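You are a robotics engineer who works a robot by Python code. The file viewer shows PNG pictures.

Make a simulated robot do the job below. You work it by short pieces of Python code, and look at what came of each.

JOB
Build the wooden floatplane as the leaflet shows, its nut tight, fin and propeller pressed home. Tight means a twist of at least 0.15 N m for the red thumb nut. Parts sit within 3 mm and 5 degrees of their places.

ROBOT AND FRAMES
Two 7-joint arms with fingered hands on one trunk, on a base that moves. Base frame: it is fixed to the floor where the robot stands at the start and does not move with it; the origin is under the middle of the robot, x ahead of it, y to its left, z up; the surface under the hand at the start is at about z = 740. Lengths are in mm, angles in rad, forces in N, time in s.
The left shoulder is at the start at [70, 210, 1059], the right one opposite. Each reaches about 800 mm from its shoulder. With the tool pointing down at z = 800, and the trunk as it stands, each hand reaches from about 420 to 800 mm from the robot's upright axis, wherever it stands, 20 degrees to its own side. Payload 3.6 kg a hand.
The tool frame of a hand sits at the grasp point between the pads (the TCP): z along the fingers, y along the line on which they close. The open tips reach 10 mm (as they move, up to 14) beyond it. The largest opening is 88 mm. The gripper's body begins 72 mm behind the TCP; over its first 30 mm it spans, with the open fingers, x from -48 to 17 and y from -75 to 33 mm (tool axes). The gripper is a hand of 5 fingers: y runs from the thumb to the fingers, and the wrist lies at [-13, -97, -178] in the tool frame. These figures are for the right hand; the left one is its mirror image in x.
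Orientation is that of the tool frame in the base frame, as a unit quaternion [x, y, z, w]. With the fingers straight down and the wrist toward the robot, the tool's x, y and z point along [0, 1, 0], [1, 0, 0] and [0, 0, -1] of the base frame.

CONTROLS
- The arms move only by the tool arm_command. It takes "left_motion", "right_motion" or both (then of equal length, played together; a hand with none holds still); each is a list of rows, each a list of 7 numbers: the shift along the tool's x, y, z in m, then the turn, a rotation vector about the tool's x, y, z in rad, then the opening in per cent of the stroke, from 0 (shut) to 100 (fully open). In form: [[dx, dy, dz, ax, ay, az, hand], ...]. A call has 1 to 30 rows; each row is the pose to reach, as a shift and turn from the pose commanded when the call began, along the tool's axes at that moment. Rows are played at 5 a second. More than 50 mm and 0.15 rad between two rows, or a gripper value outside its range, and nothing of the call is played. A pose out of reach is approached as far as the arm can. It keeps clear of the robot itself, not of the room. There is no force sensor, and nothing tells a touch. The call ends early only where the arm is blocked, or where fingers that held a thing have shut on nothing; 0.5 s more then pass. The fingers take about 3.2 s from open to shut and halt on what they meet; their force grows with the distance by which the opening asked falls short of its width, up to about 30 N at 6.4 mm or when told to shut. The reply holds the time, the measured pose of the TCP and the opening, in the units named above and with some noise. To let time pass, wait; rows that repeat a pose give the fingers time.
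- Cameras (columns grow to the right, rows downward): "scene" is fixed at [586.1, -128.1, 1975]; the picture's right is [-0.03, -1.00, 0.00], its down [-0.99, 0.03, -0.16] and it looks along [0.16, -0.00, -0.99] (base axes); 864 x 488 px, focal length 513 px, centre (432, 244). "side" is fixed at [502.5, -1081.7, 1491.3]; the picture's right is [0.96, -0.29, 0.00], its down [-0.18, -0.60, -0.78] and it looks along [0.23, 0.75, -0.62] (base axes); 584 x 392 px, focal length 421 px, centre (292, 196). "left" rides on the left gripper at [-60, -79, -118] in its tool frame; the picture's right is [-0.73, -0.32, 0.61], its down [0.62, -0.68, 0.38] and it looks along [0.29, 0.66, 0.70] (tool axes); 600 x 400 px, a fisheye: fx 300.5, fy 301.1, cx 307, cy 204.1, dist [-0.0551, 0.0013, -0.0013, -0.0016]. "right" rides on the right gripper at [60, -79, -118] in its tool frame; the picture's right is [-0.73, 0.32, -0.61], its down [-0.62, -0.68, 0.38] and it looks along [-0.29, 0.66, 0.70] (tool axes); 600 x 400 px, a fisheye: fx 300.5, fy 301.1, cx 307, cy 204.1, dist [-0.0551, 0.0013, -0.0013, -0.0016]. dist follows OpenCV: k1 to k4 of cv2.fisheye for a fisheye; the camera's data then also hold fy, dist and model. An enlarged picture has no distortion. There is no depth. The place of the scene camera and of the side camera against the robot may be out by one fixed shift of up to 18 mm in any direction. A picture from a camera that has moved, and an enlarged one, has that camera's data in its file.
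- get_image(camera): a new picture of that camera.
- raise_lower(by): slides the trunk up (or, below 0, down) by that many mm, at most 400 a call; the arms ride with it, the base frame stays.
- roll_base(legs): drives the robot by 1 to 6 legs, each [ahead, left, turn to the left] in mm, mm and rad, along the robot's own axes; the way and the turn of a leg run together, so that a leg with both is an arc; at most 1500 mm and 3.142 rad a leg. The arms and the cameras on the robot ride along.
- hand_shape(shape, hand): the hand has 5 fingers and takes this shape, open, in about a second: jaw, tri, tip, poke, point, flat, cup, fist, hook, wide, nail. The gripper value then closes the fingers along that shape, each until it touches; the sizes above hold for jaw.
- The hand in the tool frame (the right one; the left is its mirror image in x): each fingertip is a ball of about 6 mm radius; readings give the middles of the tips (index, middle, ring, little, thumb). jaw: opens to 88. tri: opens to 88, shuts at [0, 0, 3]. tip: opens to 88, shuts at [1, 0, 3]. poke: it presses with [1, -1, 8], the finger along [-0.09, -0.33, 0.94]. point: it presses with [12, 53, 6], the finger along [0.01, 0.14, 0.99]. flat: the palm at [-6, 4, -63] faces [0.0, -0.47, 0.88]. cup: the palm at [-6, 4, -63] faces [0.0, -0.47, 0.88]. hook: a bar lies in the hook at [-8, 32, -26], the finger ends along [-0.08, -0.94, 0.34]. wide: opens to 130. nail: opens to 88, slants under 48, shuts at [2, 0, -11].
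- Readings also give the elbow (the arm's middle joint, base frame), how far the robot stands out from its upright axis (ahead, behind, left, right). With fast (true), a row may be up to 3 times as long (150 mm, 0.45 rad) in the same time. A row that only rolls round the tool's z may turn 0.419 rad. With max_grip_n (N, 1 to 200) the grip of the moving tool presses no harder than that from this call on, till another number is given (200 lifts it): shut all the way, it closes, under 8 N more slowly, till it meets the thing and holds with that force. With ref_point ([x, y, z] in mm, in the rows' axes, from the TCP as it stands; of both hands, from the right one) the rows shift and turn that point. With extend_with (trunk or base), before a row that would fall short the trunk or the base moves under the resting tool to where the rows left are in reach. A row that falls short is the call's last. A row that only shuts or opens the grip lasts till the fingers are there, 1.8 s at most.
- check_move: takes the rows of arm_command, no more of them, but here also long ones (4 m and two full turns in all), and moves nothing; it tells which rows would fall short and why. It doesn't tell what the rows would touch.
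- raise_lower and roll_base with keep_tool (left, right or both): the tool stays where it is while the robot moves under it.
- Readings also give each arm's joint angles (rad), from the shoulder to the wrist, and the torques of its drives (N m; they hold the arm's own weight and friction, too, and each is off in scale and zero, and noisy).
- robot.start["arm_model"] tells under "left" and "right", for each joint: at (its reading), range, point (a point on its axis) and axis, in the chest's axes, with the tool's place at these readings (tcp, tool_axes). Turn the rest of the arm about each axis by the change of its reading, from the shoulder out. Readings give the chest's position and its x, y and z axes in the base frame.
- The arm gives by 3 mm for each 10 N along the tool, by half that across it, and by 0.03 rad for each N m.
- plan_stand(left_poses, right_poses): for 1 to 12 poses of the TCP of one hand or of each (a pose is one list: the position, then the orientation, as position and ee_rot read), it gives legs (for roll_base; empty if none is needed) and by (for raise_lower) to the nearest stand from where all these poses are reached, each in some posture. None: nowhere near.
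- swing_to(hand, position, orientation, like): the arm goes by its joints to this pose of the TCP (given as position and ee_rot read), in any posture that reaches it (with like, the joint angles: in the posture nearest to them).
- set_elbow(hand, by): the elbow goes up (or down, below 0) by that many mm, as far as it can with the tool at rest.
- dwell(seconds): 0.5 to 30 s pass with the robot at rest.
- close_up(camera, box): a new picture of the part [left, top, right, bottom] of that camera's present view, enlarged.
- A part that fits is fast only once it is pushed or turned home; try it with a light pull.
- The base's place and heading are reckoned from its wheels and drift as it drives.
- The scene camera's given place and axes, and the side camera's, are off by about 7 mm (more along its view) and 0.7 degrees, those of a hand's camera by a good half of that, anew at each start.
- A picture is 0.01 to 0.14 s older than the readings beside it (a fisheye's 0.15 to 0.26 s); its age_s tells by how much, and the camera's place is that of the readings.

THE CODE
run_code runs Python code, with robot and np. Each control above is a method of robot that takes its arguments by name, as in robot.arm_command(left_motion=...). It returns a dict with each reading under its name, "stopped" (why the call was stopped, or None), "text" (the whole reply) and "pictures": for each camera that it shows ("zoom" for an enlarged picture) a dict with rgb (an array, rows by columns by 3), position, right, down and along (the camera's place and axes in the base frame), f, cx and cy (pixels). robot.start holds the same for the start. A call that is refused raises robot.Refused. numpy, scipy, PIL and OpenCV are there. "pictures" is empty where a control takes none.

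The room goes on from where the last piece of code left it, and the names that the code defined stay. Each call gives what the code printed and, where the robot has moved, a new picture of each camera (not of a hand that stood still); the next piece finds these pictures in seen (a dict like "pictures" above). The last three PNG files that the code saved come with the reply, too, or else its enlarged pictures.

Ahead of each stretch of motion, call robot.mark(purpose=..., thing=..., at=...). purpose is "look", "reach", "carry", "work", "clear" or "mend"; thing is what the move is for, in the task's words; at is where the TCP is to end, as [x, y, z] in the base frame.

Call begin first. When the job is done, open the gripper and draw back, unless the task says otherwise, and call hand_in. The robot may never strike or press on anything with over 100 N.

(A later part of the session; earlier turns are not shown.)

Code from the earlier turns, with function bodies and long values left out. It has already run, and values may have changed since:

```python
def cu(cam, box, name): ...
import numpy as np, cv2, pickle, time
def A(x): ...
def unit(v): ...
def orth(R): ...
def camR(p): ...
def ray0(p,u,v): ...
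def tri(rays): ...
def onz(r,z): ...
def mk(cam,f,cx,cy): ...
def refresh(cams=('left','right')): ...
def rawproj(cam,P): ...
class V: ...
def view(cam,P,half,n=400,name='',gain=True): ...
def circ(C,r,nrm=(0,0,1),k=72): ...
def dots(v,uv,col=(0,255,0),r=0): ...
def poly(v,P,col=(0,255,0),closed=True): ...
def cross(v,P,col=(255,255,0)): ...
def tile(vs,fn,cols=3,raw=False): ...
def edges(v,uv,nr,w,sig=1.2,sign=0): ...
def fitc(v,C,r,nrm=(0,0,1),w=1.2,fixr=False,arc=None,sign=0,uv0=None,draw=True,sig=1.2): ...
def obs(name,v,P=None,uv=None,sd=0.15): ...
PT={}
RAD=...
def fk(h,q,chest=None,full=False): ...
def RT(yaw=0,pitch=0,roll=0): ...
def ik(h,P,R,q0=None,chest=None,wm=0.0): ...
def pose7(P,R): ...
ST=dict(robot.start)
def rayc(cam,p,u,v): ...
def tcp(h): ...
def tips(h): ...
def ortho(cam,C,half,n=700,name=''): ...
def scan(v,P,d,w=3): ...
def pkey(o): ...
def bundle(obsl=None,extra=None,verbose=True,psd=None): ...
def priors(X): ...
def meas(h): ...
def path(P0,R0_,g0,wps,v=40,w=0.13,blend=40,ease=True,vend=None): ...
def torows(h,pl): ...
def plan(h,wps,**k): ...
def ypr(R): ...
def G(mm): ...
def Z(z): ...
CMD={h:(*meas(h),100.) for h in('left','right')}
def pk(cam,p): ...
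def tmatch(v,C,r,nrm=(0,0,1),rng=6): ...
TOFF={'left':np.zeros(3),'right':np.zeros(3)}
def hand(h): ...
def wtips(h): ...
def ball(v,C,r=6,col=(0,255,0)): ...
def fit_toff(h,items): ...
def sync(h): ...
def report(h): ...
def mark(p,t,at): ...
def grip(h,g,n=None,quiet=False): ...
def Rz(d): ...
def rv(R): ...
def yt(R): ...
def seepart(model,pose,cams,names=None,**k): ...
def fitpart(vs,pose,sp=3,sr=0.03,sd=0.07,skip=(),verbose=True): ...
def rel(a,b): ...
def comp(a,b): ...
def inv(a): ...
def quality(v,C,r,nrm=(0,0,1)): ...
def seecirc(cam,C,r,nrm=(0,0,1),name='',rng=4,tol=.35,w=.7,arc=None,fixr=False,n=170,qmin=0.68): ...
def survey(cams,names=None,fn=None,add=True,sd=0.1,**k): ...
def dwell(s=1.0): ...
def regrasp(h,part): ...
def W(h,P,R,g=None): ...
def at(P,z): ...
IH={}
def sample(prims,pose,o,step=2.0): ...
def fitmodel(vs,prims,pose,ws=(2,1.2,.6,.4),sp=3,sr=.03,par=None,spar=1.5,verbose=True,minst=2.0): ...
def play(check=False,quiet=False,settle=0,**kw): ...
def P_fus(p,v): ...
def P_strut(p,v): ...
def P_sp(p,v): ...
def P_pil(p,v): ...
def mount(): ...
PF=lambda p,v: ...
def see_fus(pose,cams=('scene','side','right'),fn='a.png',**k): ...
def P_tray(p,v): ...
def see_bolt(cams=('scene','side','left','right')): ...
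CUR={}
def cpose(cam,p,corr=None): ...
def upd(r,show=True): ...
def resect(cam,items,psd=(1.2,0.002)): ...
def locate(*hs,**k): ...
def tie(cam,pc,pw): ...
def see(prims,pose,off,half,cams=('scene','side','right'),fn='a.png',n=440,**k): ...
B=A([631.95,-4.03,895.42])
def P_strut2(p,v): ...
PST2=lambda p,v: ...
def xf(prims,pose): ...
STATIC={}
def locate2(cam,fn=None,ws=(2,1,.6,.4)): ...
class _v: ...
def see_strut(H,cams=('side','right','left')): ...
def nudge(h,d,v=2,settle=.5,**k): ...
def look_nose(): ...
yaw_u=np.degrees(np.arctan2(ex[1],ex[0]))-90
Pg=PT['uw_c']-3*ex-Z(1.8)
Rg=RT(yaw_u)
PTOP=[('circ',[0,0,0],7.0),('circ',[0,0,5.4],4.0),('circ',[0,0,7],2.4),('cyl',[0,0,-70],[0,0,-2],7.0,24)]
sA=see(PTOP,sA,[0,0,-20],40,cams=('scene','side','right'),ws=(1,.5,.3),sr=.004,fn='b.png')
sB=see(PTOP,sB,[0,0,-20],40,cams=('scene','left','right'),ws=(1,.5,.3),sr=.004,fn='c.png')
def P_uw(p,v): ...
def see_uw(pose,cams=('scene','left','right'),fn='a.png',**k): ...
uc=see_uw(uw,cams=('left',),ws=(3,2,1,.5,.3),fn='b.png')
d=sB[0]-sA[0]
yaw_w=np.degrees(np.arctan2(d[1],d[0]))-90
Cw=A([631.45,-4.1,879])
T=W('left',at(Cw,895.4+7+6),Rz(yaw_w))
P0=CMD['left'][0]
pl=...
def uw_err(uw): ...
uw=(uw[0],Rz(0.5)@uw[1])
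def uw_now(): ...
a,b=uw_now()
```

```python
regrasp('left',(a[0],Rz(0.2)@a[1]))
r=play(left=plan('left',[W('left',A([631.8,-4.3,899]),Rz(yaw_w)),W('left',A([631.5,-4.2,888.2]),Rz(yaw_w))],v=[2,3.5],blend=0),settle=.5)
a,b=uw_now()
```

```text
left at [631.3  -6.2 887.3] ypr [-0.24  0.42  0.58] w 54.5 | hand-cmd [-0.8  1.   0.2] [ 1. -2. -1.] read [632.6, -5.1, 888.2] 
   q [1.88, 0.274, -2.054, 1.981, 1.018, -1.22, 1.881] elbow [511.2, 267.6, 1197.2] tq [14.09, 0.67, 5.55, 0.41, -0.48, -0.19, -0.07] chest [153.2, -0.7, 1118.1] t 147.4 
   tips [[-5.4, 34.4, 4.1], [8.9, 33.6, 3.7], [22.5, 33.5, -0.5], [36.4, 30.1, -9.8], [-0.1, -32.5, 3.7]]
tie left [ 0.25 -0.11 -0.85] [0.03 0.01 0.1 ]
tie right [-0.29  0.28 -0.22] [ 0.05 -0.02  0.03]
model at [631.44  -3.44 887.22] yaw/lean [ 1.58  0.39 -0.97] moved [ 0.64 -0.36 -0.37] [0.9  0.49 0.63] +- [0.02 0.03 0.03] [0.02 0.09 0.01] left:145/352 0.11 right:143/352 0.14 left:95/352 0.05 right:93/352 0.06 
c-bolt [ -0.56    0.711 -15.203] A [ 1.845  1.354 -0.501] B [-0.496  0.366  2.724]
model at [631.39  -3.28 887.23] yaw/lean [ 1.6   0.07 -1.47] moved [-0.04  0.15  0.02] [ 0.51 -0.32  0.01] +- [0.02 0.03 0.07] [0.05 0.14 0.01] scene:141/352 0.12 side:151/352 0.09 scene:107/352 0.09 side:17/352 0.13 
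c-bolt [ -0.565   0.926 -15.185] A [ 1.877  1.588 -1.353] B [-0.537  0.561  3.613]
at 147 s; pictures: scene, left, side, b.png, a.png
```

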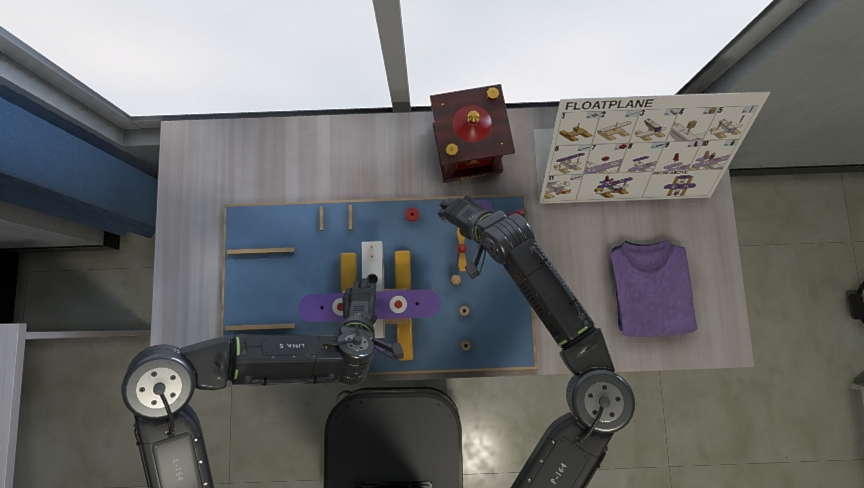

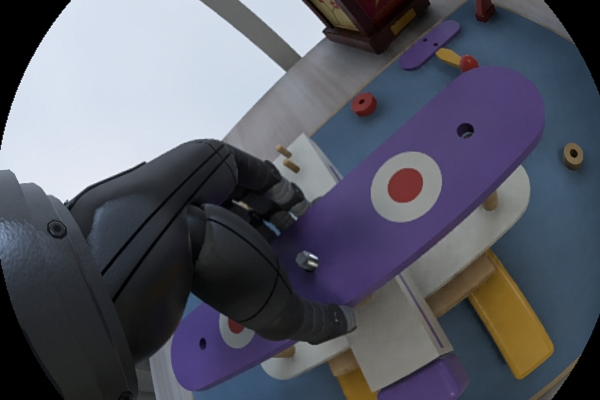

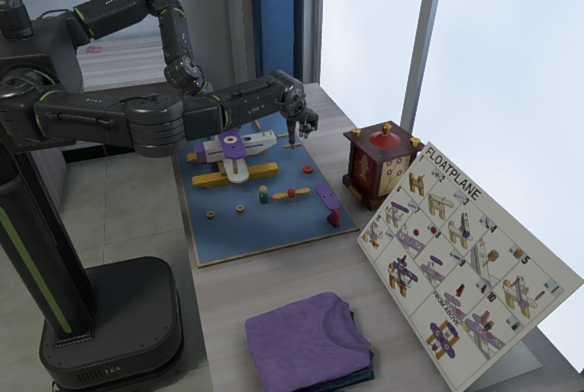

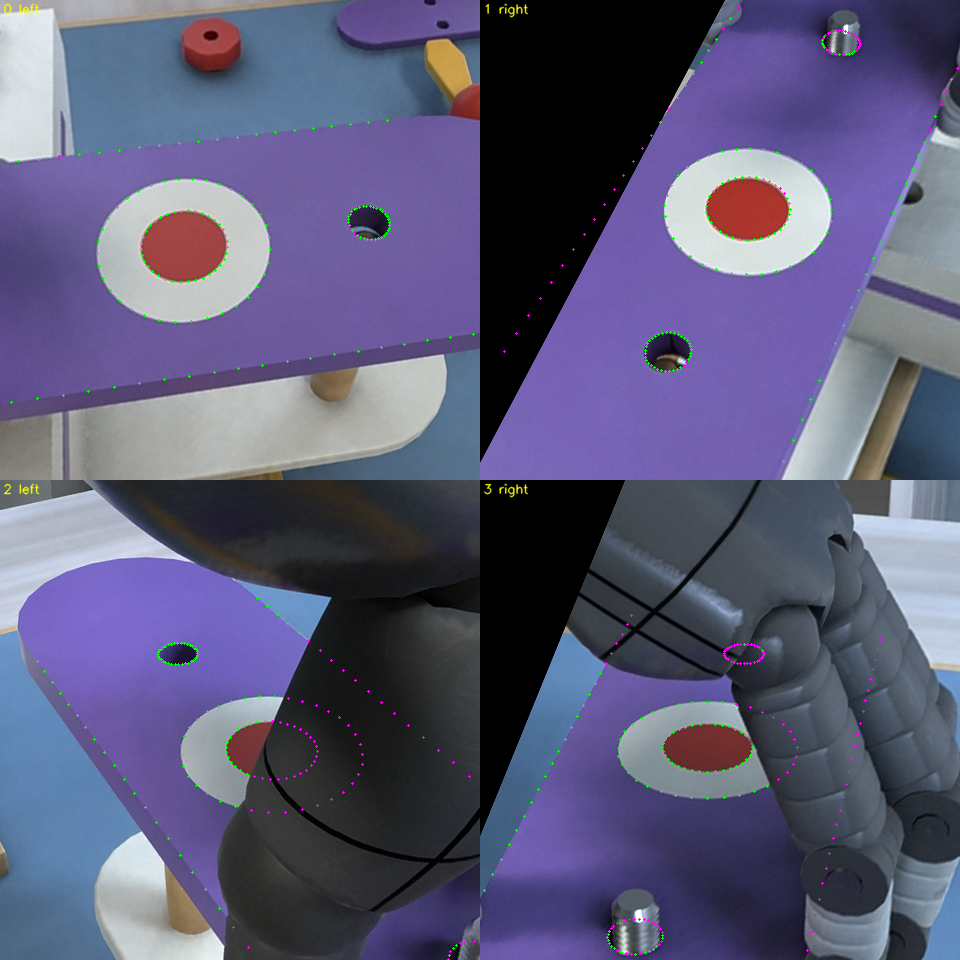

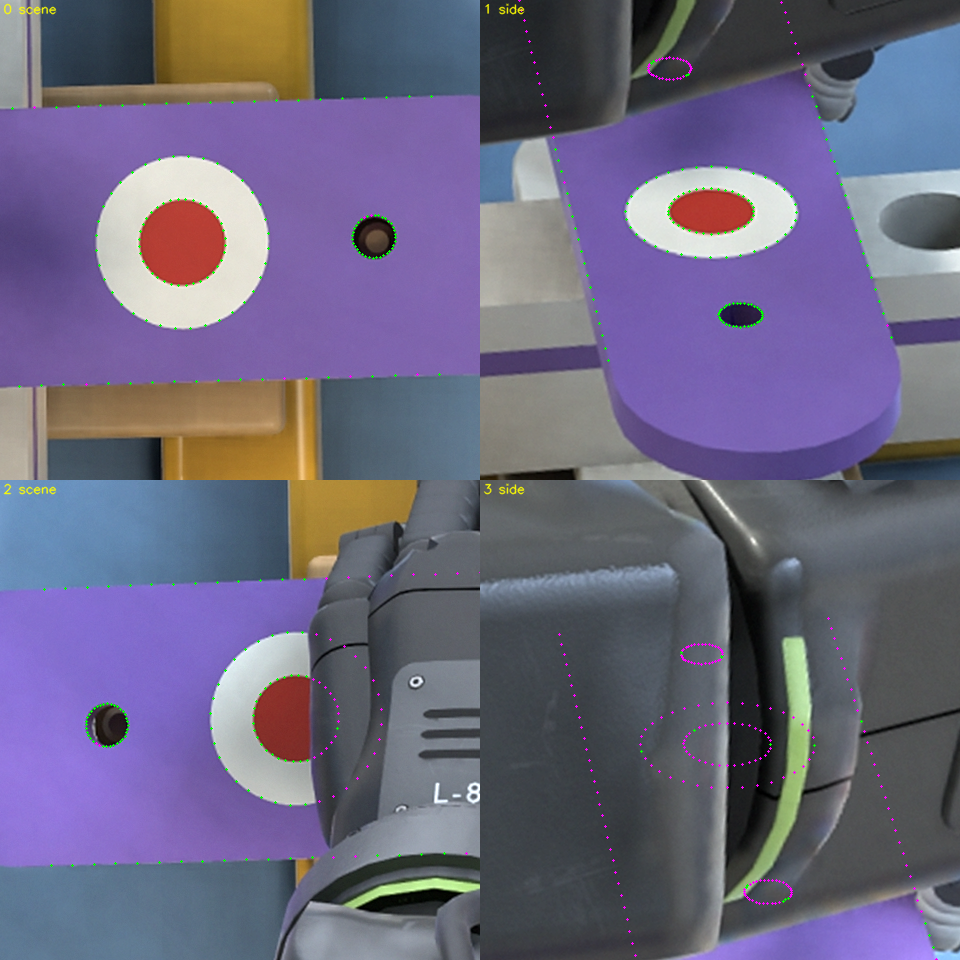

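```python
P,R,g=CMD['left']
r=play(left=plan('left',[(P+[-.1,-.6,-4.2],Rz(-.25)@R,None)],v=1.4,ease=False))
a,b=uw_now()
```

```text
left at [631.4  -7.  884.7] ypr [-0.17  0.43  0.52] w 54.5 | hand-cmd [-0.6  0.8  1.8] [-0. -2.  5.] read [631.9, -6.1, 885.1] 
   q [1.883, 0.264, -2.07, 1.976, 1.016, -1.208, 1.894] elbow [510.6, 266.7, 1199.0] tq [13.87, 0.53, 5.15, 0.11, -0.52, -0.25, -0.11] chest [153.1, -0.7, 1118.2] t 148.8 
   tips [[-5.4, 34.4, 4.1], [9.1, 32.9, 4.6], [22.4, 32.1, 0.7], [36.4, 30.1, -9.8], [1.2, -33.1, 2.7]]
tie left [ 0.45 -0.42 -1.63] [0.02 0.   0.01]
tie right [-0.02  0.21 -0.53] [0.06 0.   0.03]
model at [631.57  -4.38 884.05] yaw/lean [ 1.23  0.55 -0.64] moved [ 0.35 -0.01 -0.17] [0.65 0.66 0.3 ] +- [0.02 0.03 0.03] [0.02 0.09 0.01] left:146/352 0.13 right:152/352 0.11 left:91/352 0.04 right:90/352 0.09 
c-bolt [ -0.45   -0.268 -18.364] A [ 1.345  0.352 -3.105] B [ 0.224 -0.59  -0.995]
model at [631.29  -4.15 884.07] yaw/lean [ 1.22  0.16 -0.8 ] moved [-0.28  0.22  0.01] [ 0.15 -0.4  -0.02] +- [0.02 0.03 0.09] [0.06 0.22 0.01] scene:139/352 0.11 side:146/352 0.11 scene:104/352 0.09 side:10/352 0.12 
c-bolt [ -0.684  -0.026 -18.352] A [ 1.088  0.596 -3.345] B [ 0.014 -0.351 -0.73 ]
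at 149 s; pictures: scene, left, side, b.png, a.png
```

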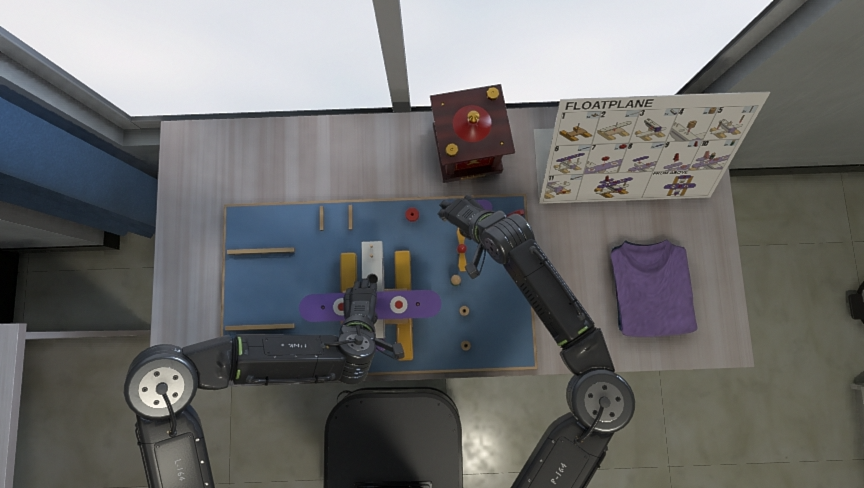

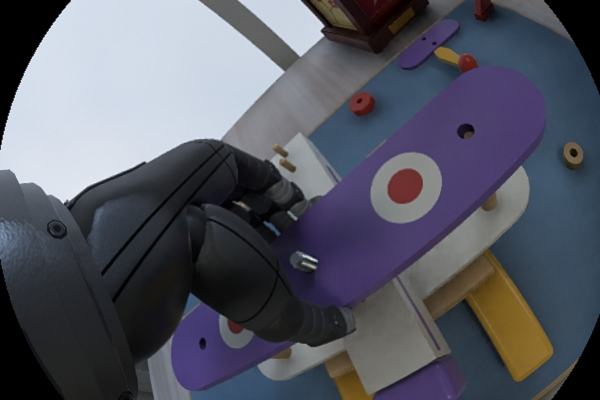

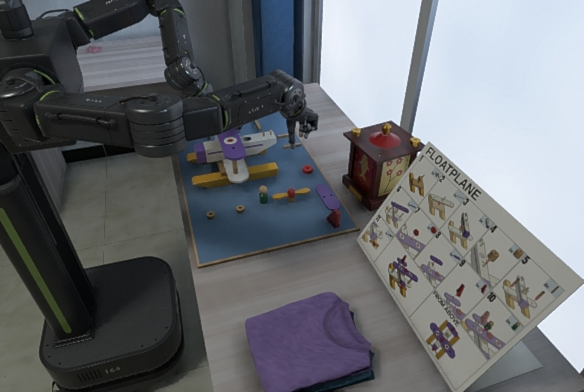

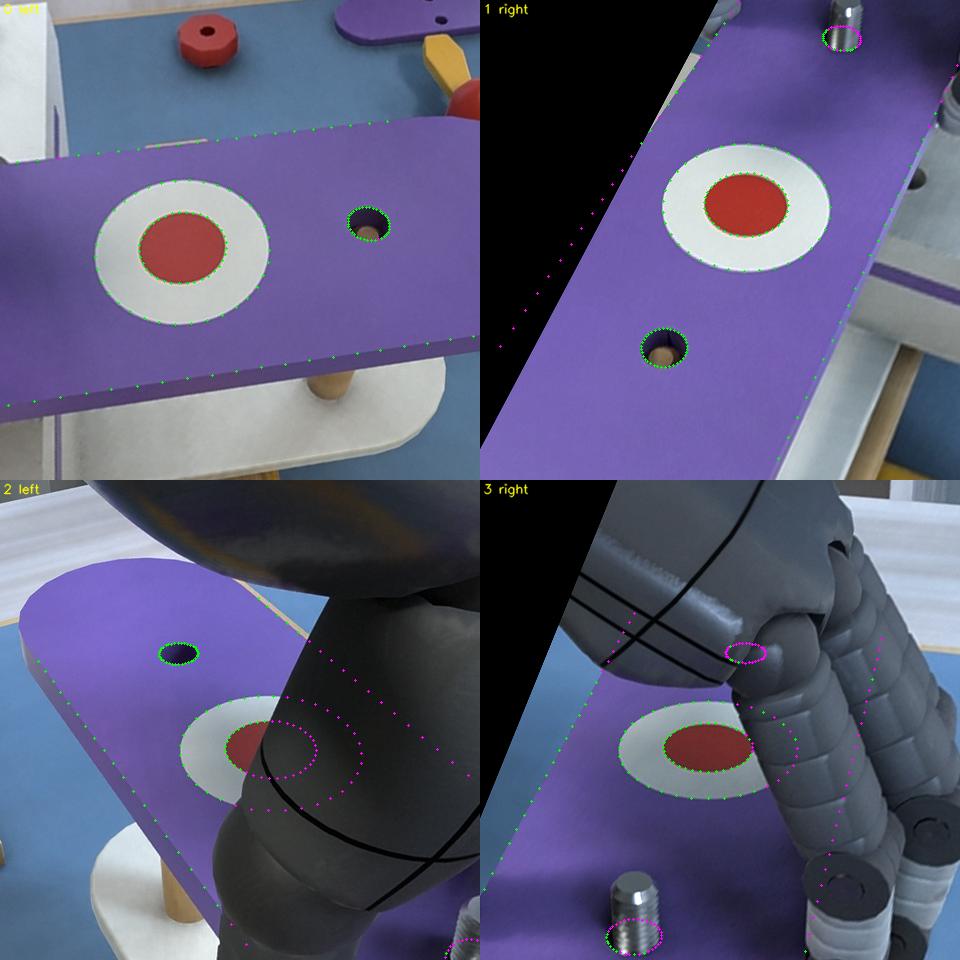

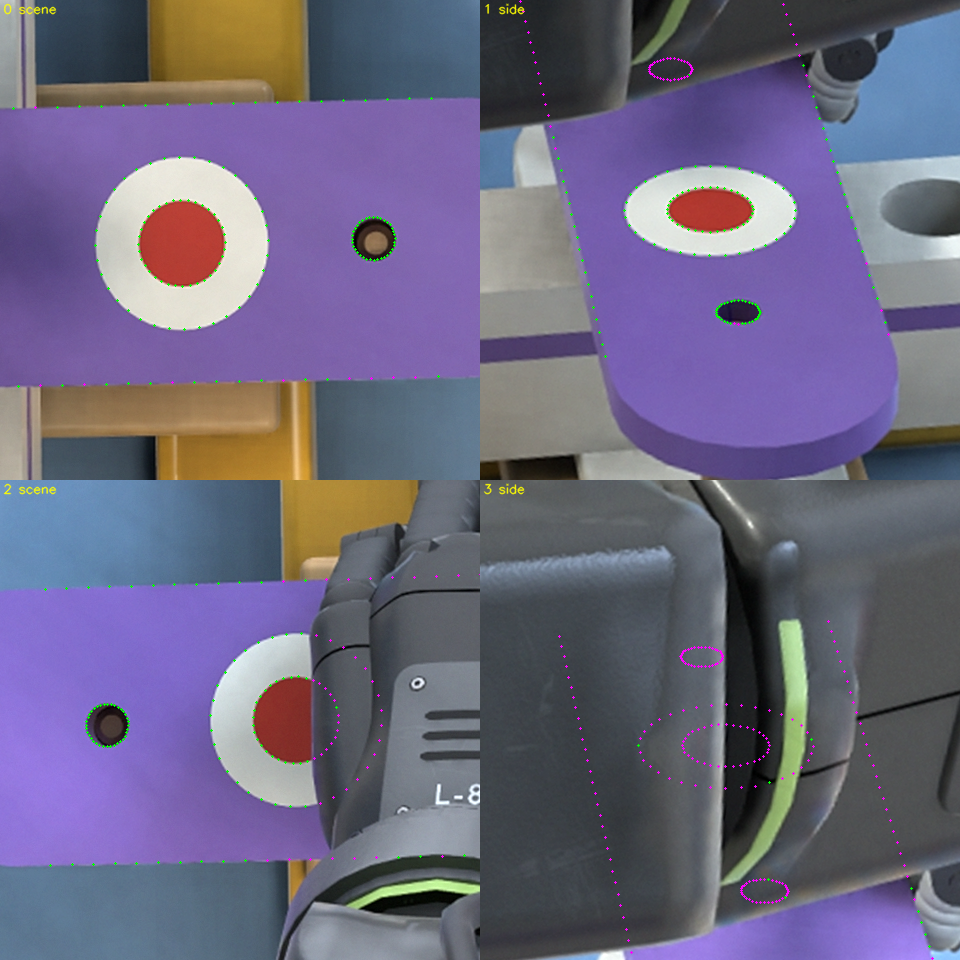

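```python
nudge('left',[0.1,0,-4.3],v=1.8,settle=0)
b=see_uw((at(b[0],879.3),Rz(1.1)),cams=('scene','side'),ws=(2,1,.5,.3),sr=.015); uw_err(b)
assert b[0][2]<881
mark('clear','upper wing',[640,235,950])
r=grip('left',G(74),quiet=True)
P0=CMD['left'][0]
r=play(left=plan('left',[(at(P0,940),None,None),([640,235,950],RT(-45),None)],v=[22,38],blend=28),settle=.5)
locate2('left'); locate2('right')
uw=see_uw(b,cams=('scene','side','left','right'),ws=(2,1,.5,.3),sr=.015); uw_err(uw)
tile(see_bolt(),'b.png')
```

```text
left at [630.5  -6.4 880. ] ypr [-0.1   0.41  0.62] w 53.0 | hand-cmd [-1.7  1.4  1.4] [ 1. -2.  6.] read [632.4, -5.8, 881.4] 
   q [1.874, 0.26, -2.073, 1.974, 1.004, -1.208, 1.899] elbow [510.3, 262.2, 1196.1] tq [12.83, 1.14, 4.79, 0.48, -0.34, -0.09, -0.12] chest [153.2, -0.6, 1118.2] t 150.0 
   tips [[-4.6, 34.9, 2.5], [9.3, 33.3, 2.8], [22.4, 32.1, 0.7], [36.4, 30.1, -9.8], [-0.3, -33.3, 1.5]]
model at [631.22  -4.37 880.17] yaw/lean [ 1.46  0.26 -0.07] moved [-0.07 -0.21  0.87] [0.07 0.26 0.36] +- [0.02 0.03 0.07] [0.05 0.2  0.01] scene:136/352 0.10 side:152/352 0.11 scene:101/352 0.08 side:18/352 0.11 
c-bolt [ -0.765  -0.328 -22.249] A [ 1.443  0.294 -5.982] B [-0.503 -0.654 -5.887]
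left at [635.  236.2 950.4] ypr [-45.01  -0.1   -0.  ] w 72.9 | hand-cmd [-5.   1.2  0.4] [-1. -1. -0.] read [637.9, 237.3, 953.0] 
   q [2.073, 1.211, -2.119, 2.012, 1.726, -0.785, -0.058] elbow [342.0, 487.9, 1170.2] tq [9.94, -3.53, 6.01, 0.92, 0.09, 0.5, -0.08] chest [153.8, 1.5, 1118.0] t 155.2 
   tips [[-5.4, 43.8, 3.6], [9.3, 42.5, 2.6], [23.0, 43.2, 0.7], [36.6, 40.0, -11.2], [0.0, -44.1, 2.0]]
tie left [ 1.62 -0.15  0.57] [-0.07  0.13  0.01]
tie right [-1.04  0.33 -0.14] [0.08 0.04 0.01]
model at [631.2   -4.14 880.15] yaw/lean [ 1.31  0.17 -0.05] moved [-0.02  0.23 -0.03] [-0.02 -0.09 -0.16] +- [0.01 0.02 0.02] [0.01 0.1  0.01] scene:138/352 0.11 side:158/352 0.11 left:171/352 0.15 right:163/352 0.13 scene:145/352 0.08 side:29/352 0.12 left:177/352 0.17 right:170/352 0.09 
c-bolt [ -0.771  -0.102 -22.274] A [ 1.165  0.514 -5.967] B [-0.238 -0.421 -5.953]
bolt [('scene', array([631.95,  -4.03, 895.42])), ('left', array([632.3 ,  -4.14, 895.42])), ('right', array([631.81,  -4.03, 895.42]))]
at 155 s; pictures: scene, left, side, a.png, b.png
```

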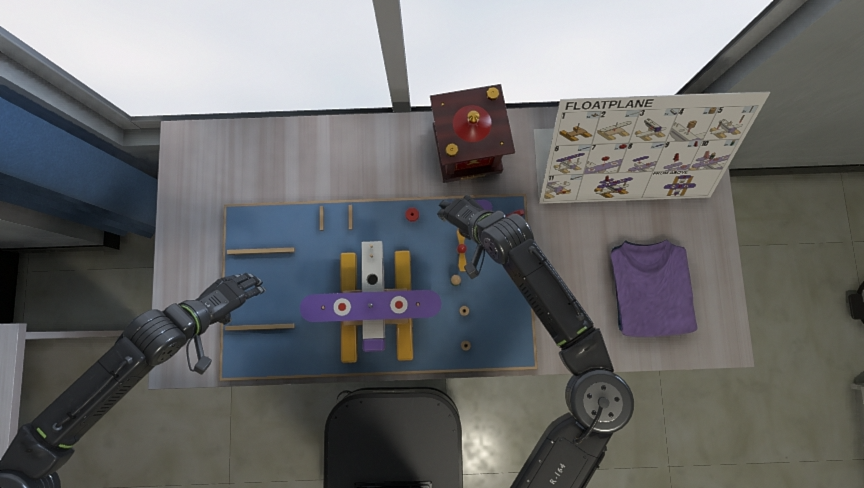

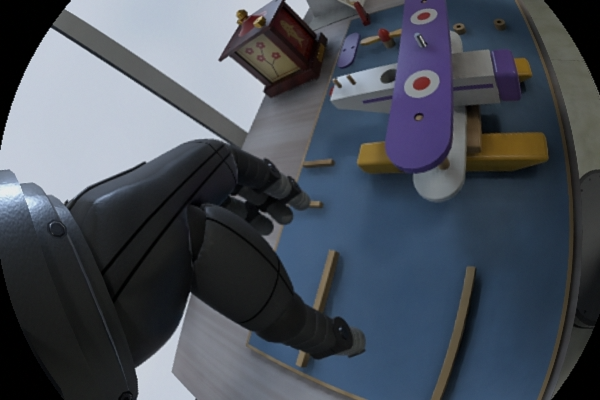

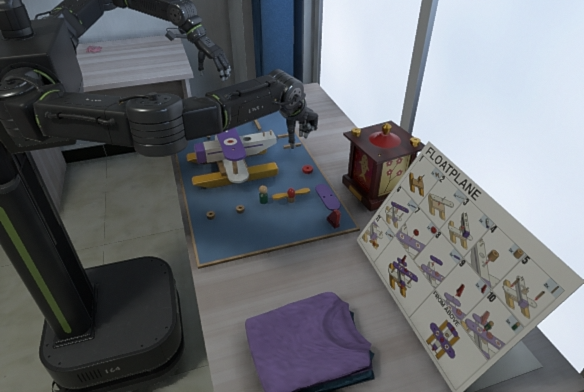

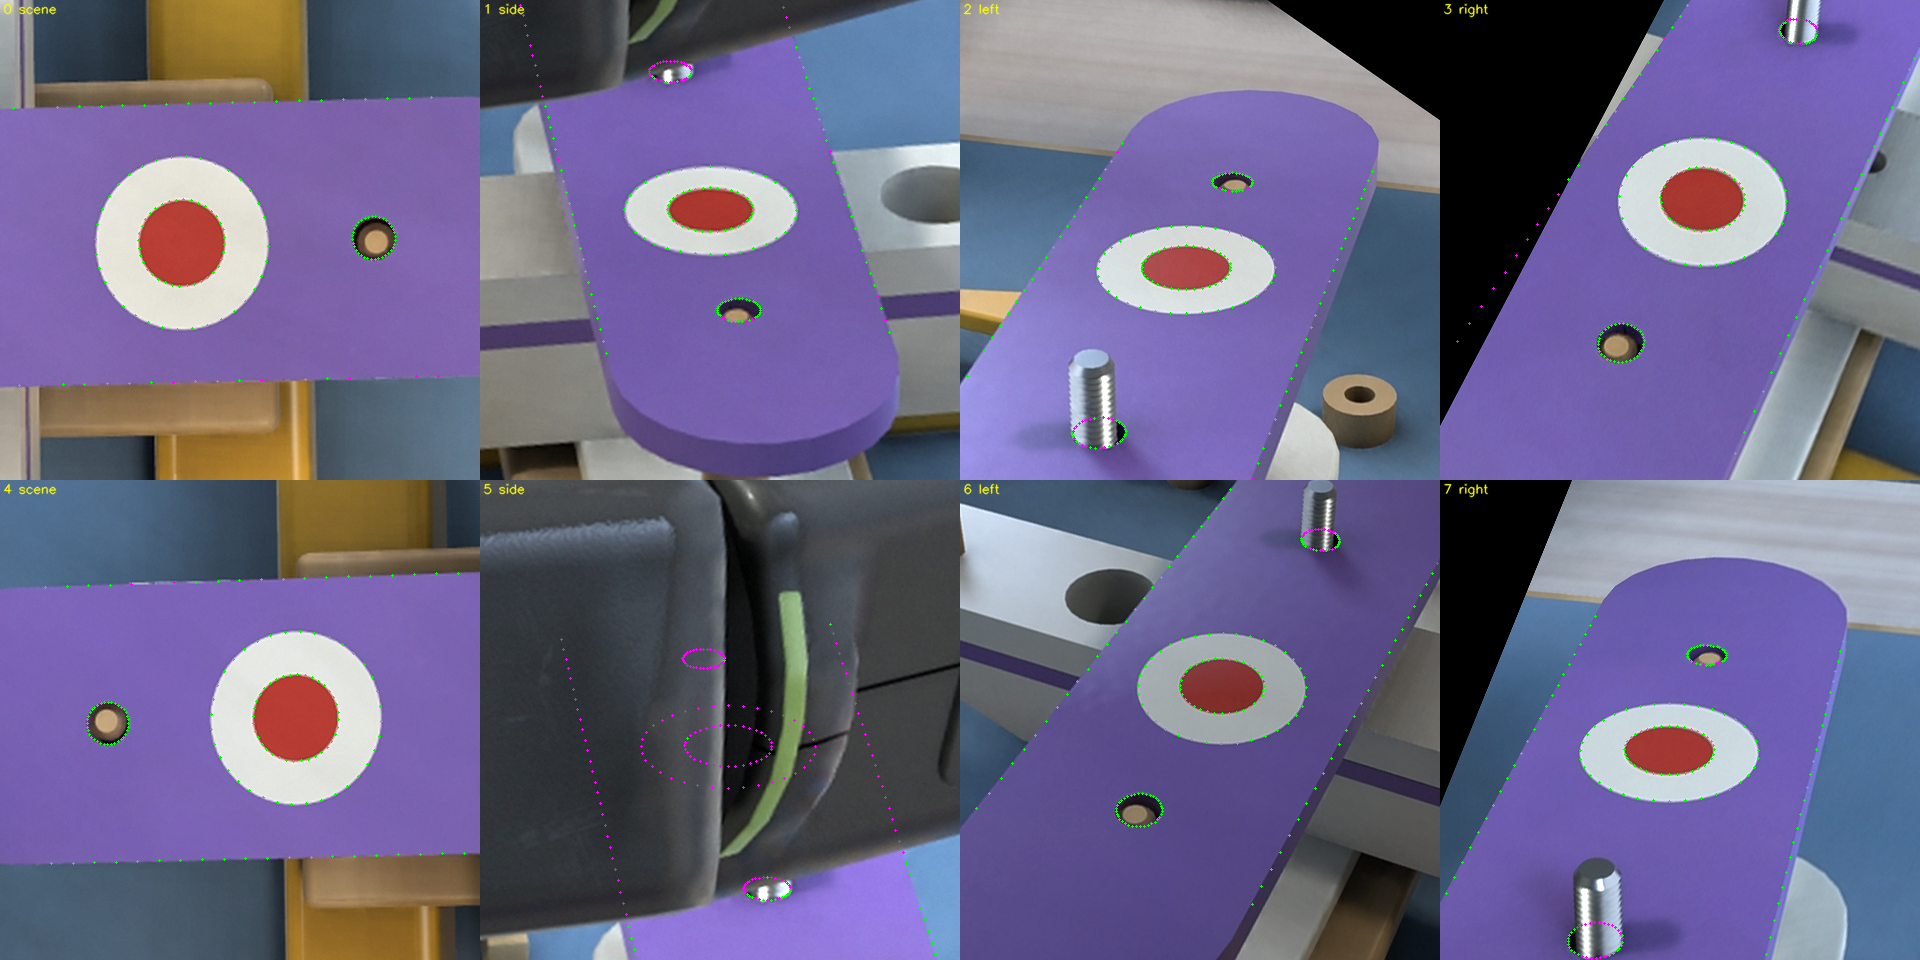

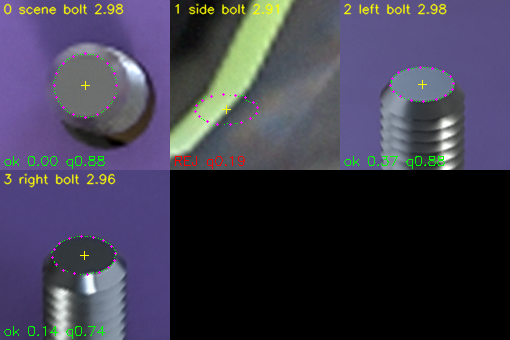

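```python
STATIC['uw']=(P_uw(None,None)[3:],uw); STATIC.pop('sA'); STATIC.pop('sB')
def octa(a,z,n=5):
    R=a/np.cos(np.pi/8); V=[A([R*np.cos((k+.5)*np.pi/4),R*np.sin((k+.5)*np.pi/4),z]) for k in range(9)]
    return [('line',V[k]*.92+V[k+1]*.08,V[k+1]*.92+V[k]*.08,n) for k in range(8)]
vs=[view(c,PT['nut']-Z(7),24,600) for c in('scene','side','right')]+[view('left',B-Z(8),12,600),view('right',B-Z(8),12,600)]
tile(vs,'a.png')
q=A(ST['right_joint angles'])
for sgn in(1,-1):
    qq=q.copy()
    for y in range(45,45+sgn*160,sgn*15):
        qq,e,m=ik('right',at(B,895),RT(y),q0=qq,wm=3); print(y,qq.round(2),round(e,1),round(m,2),fk('right',qq,full=True)[2][3].round())
```

```text
45 [ 1.56  0.61 -1.71  1.98  1.07 -0.93  0.77] 0.0 0.48 [ 490. -359. 1112.]
60 [ 1.49  0.63 -1.63  1.91  1.29 -0.87  0.32] 0.0 0.54 [ 486. -365. 1097.]
75 [ 1.47  0.62 -1.59  1.81  1.56 -0.87 -0.14] 0.0 0.54 [ 487. -362. 1092.]
90 [ 1.49  0.57 -1.61  1.7   1.82 -0.93 -0.56] 0.0 0.49 [ 494. -351. 1096.]
105 [ 1.54  0.51 -1.67  1.57  2.06 -1.02 -0.94] 0.0 0.39 [ 503. -333. 1107.]
120 [ 1.61  0.42 -1.78  1.44  2.26 -1.14 -1.29] 0.0 0.28 [ 513. -308. 1125.]
135 [ 1.69  0.31 -1.93  1.3   2.45 -1.26 -1.61] 0.1 0.16 [ 521. -275. 1146.]
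150 [ 1.77  0.18 -2.1   1.18  2.61 -1.38 -1.92] 0.2 0.03 [ 525. -237. 1165.]
165 [ 1.91  0.01 -2.39  1.16  2.85 -1.4  -2.27] 11.1 0.01 [ 518. -192. 1200.]
180 [ 1.97 -0.06 -2.48  1.21  2.85 -1.4  -2.5 ] 27.7 0.01 [ 511. -171. 1216.]
195 [ 2.03 -0.15 -2.56  1.25  2.85 -1.4  -2.73] 37.2 0.01 [ 502. -146. 1230.]
45 [ 1.56  0.61 -1.71  1.98  1.07 -0.93  0.77] 0.0 0.48 [ 490. -359. 1112.]
30 [ 1.69  0.54 -1.85  2.03  0.95 -1.01  1.2 ] 0.0 0.41 [ 498. -342. 1143.]
15 [ 1.84  0.42 -2.02  2.03  0.94 -1.08  1.6 ] 0.0 0.33 [ 505. -309. 1185.]
0 [ 1.97  0.27 -2.14  2.01  1.04 -1.13  1.93] 0.0 0.29 [ 505. -266. 1223.]
-15 [ 2.07  0.12 -2.23  1.95  1.22 -1.16  2.18] 0.0 0.26 [ 500. -222. 1250.]
-30 [ 2.12 -0.01 -2.29  1.86  1.43 -1.19  2.34] 0.0 0.23 [ 492. -183. 1264.]
-45 [ 2.15 -0.12 -2.33  1.75  1.65 -1.22  2.46] 0.0 0.19 [ 485. -152. 1268.]
-60 [ 2.15 -0.2  -2.38  1.63  1.86 -1.28  2.55] 0.1 0.14 [ 480. -127. 1265.]
-75 [ 2.14 -0.27 -2.43  1.5   2.07 -1.34  2.63] 0.1 0.07 [ 477. -108. 1258.]
-90 [ 2.13 -0.33 -2.51  1.37  2.28 -1.4   2.7 ] 0.3 0.01 [ 475.  -92. 1249.]
-105 [ 2.13 -0.33 -2.56  1.34  2.44 -1.4   2.84] 16.1 0.01 [ 476.  -93. 1249.]
at 155 s; pictures: a.png
```

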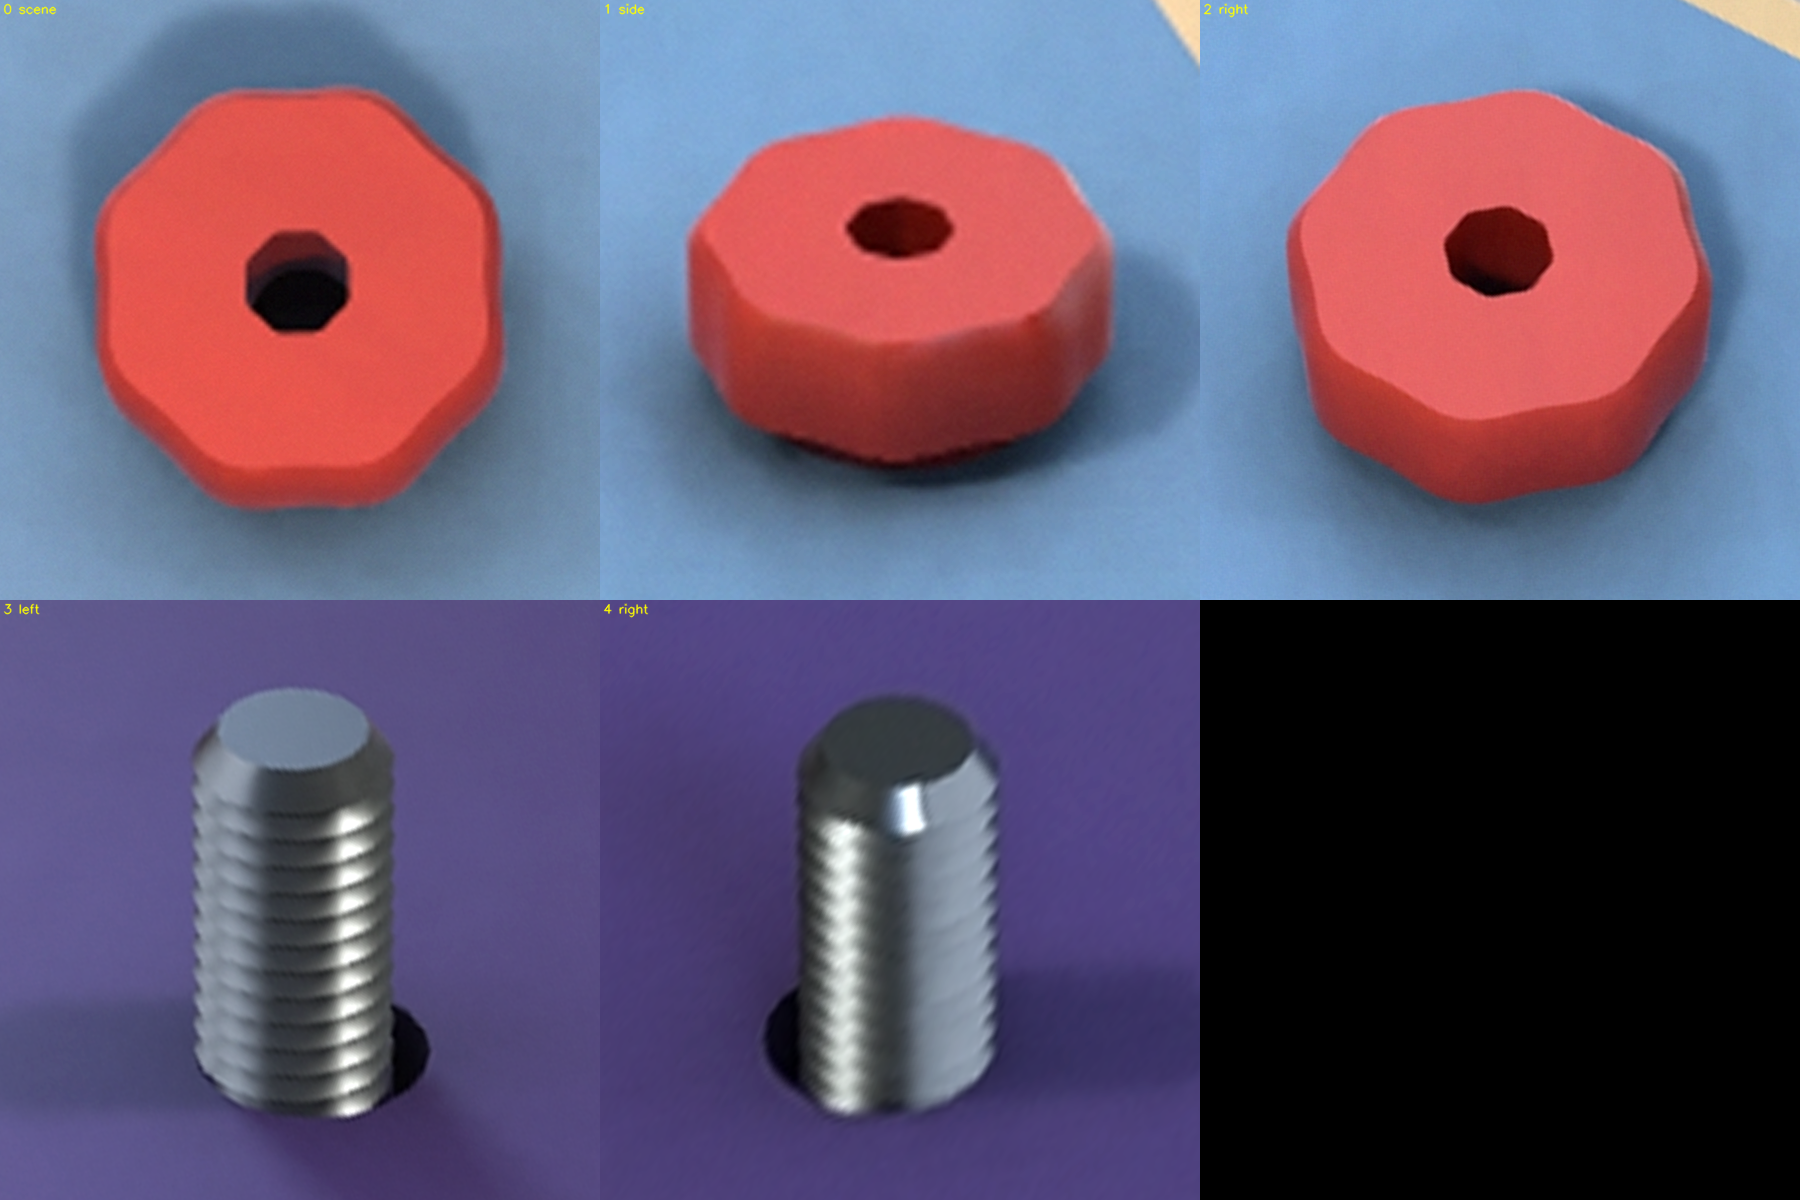

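```python
def P_nut(p,v):
    r0,r1,r2=p; t=np.arange(65)*2*np.pi/64; r=r0-r1*np.cos(8*t)+r2*np.cos(16*t); V=np.c_[r*np.cos(t),r*np.sin(t),0*t]
    return [('line',V[k],V[k+1],1) for k in range(64)]+octa(4.1,0,4)
nut,pn=see(P_nut,(PT['nut'],Rz(1.2)),[0,0,-5],24,cams=('scene','side','right'),n=500,par=[15.6,.6,0],ws=(1,.6,.4,.3),sr=.03)
PN=P_nut(pn,None)
sync('right'); yn=yt(nut[1])[0]+45
Rg=RT(yn); Pg=nut[0]-Z(3.2)-Rg@A([0,-0.7,0]); RAD.pop('nut')
mark('reach','red thumb nut',Pg)
r=play(right=plan('right',[(Pg+Z(75),Rg,None),(Pg+Z(22),Rg,G(48))],v=[35,18],blend=35),settle=.5)
locate2('right'); report('right')
a=see(PN,nut,[0,0,-5],24,cams=('right',),n=500,ws=(2,1,.6,.4,.3),sr=.003,fn='b.png')
```

```text
model at [853.41 -89.37 761.83] yaw/lean [ 1.08 -0.21  0.03] moved [-0.    0.04 -0.02] [-0.03 -0.21 -0.12] +- [0.03 0.03 0.04] [0.21 0.24 0.43] scene:90/96 0.06 side:93/96 0.08 right:89/96 0.09 par [15.36  0.48 -0.  ] +- [0.03 0.03 0.04]
right at [851.6 -90.8 780.9] ypr [46.22  0.02 -0.16] w 47.3 | hand-cmd [-2.3 -1.9  0.3] [-2. -2.  2.] read [851.1, -90.1, 784.7] 
   q [1.312, 0.185, -1.595, 0.524, 1.897, -0.759, -0.667] elbow [517.8, -237.0, 1039.5] tq [17.56, 0.43, 3.63, 0.28, 0.3, 0.46, 0.1] chest [152.8, 1.4, 1118.8] t 158.6 
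   tips [[6.8, 29.3, 3.5], [-7.2, 29.9, 2.8], [-20.7, -4.6, -46.8], [-30.9, -7.3, -51.3], [-0.2, -30.3, 3.3]]
tie right [-0.09  1.25  0.73] [-0.07  0.05 -0.03]
right at [851.4 -89.7 781.5] ypr [46.19  0.1  -0.17] w 47.3 | hand-cmd [-2.5 -0.9  0.9] [-3. -1.  2.] read [851.1, -90.1, 784.7] 
   q [1.312, 0.185, -1.595, 0.524, 1.897, -0.759, -0.667] elbow [517.8, -237.0, 1039.5] tq [17.56, 0.43, 3.63, 0.28, 0.3, 0.46, 0.1] chest [152.8, 1.4, 1118.8] t 158.6 
   tips [[6.8, 29.3, 3.5], [-7.2, 29.9, 2.8], [-20.7, -4.6, -46.8], [-30.9, -7.3, -51.3], [-0.2, -30.3, 3.3]]
model at [853.59 -89.24 761.5 ] yaw/lean [ 1.08 -0.2   0.06] moved [ 0.18  0.12 -0.33] [-0.02  0.01  0.01] +- [0.23 0.05 0.31] [0.16 0.16 0.17] right:89/96 0.04
at 159 s; pictures: scene, right, side, a.png, b.png
```

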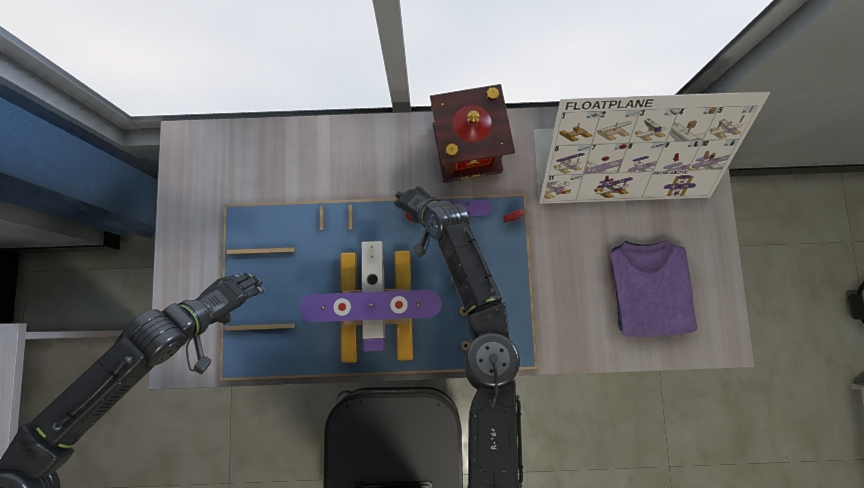

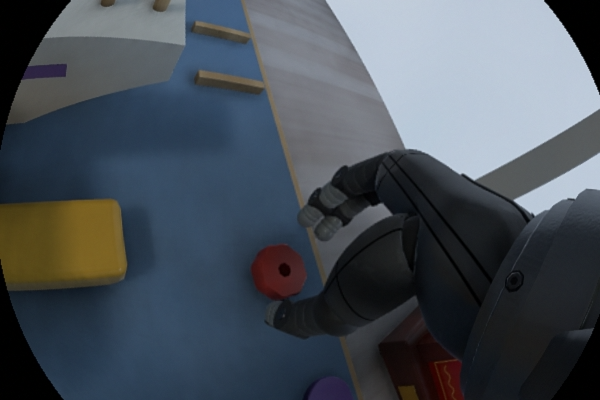

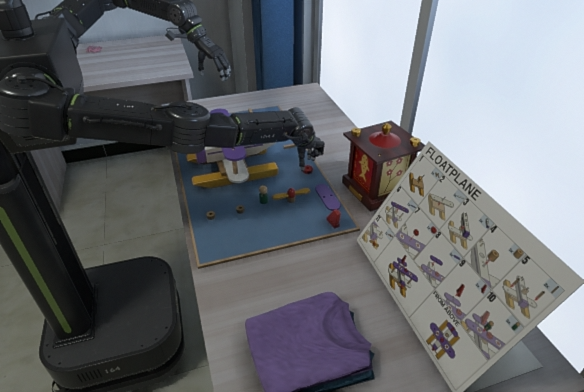

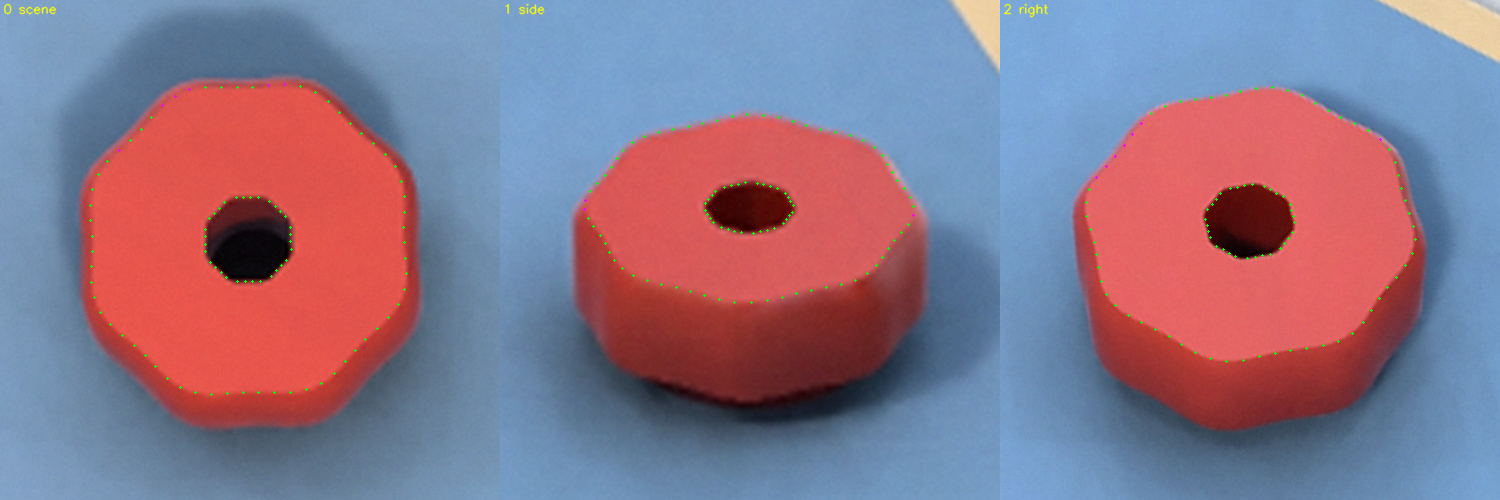

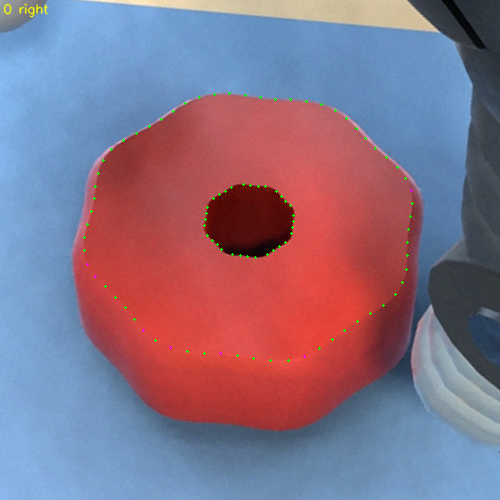

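```python
sync('right')
pl=plan('right',[(Pg+Z(10),Rg,None),(Pg,Rg,None)],v=[9,8],blend=0)
c=play(check=True,right=pl); assert 'every row' in c['text']
r=play(right=pl,quiet=True)
locate2('right'); report('right')
```

```text
5 rows: every row is in reach
right fingertips at the last pose, as now bent (base frame): [[869.0, -63.0, 758.0], [880.0, -72.0, 758.0], [865.0, -108.0, 808.0], [872.0, -115.0, 813.0], [833.0, -110.0, 758.0]]
tie right [-0.5   0.93  0.57] [ 0.01 -0.05 -0.  ]
right at [851.7 -88.  758.8] ypr [46.2  -0.32  0.11] w 47.3 | hand-cmd [-2.2  0.8  0.1] [ 5. -2.  2.] read [852.2, -88.4, 762.0] 
   q [1.262, 0.077, -1.518, 0.298, 1.944, -0.78, -0.84] elbow [513.4, -203.8, 1024.4] tq [17.54, 1.03, 2.22, 0.78, 0.32, 0.41, 0.14] chest [152.8, 1.4, 1118.8] t 160.0 
   tips [[6.8, 29.3, 3.5], [-7.2, 29.9, 2.8], [-20.7, -4.6, -46.8], [-30.9, -7.3, -51.3], [-0.2, -30.3, 3.3]]
at 160 s; pictures: scene, right, side, 1435_zoom.png, 1436_zoom.png, 1437_zoom.png
```

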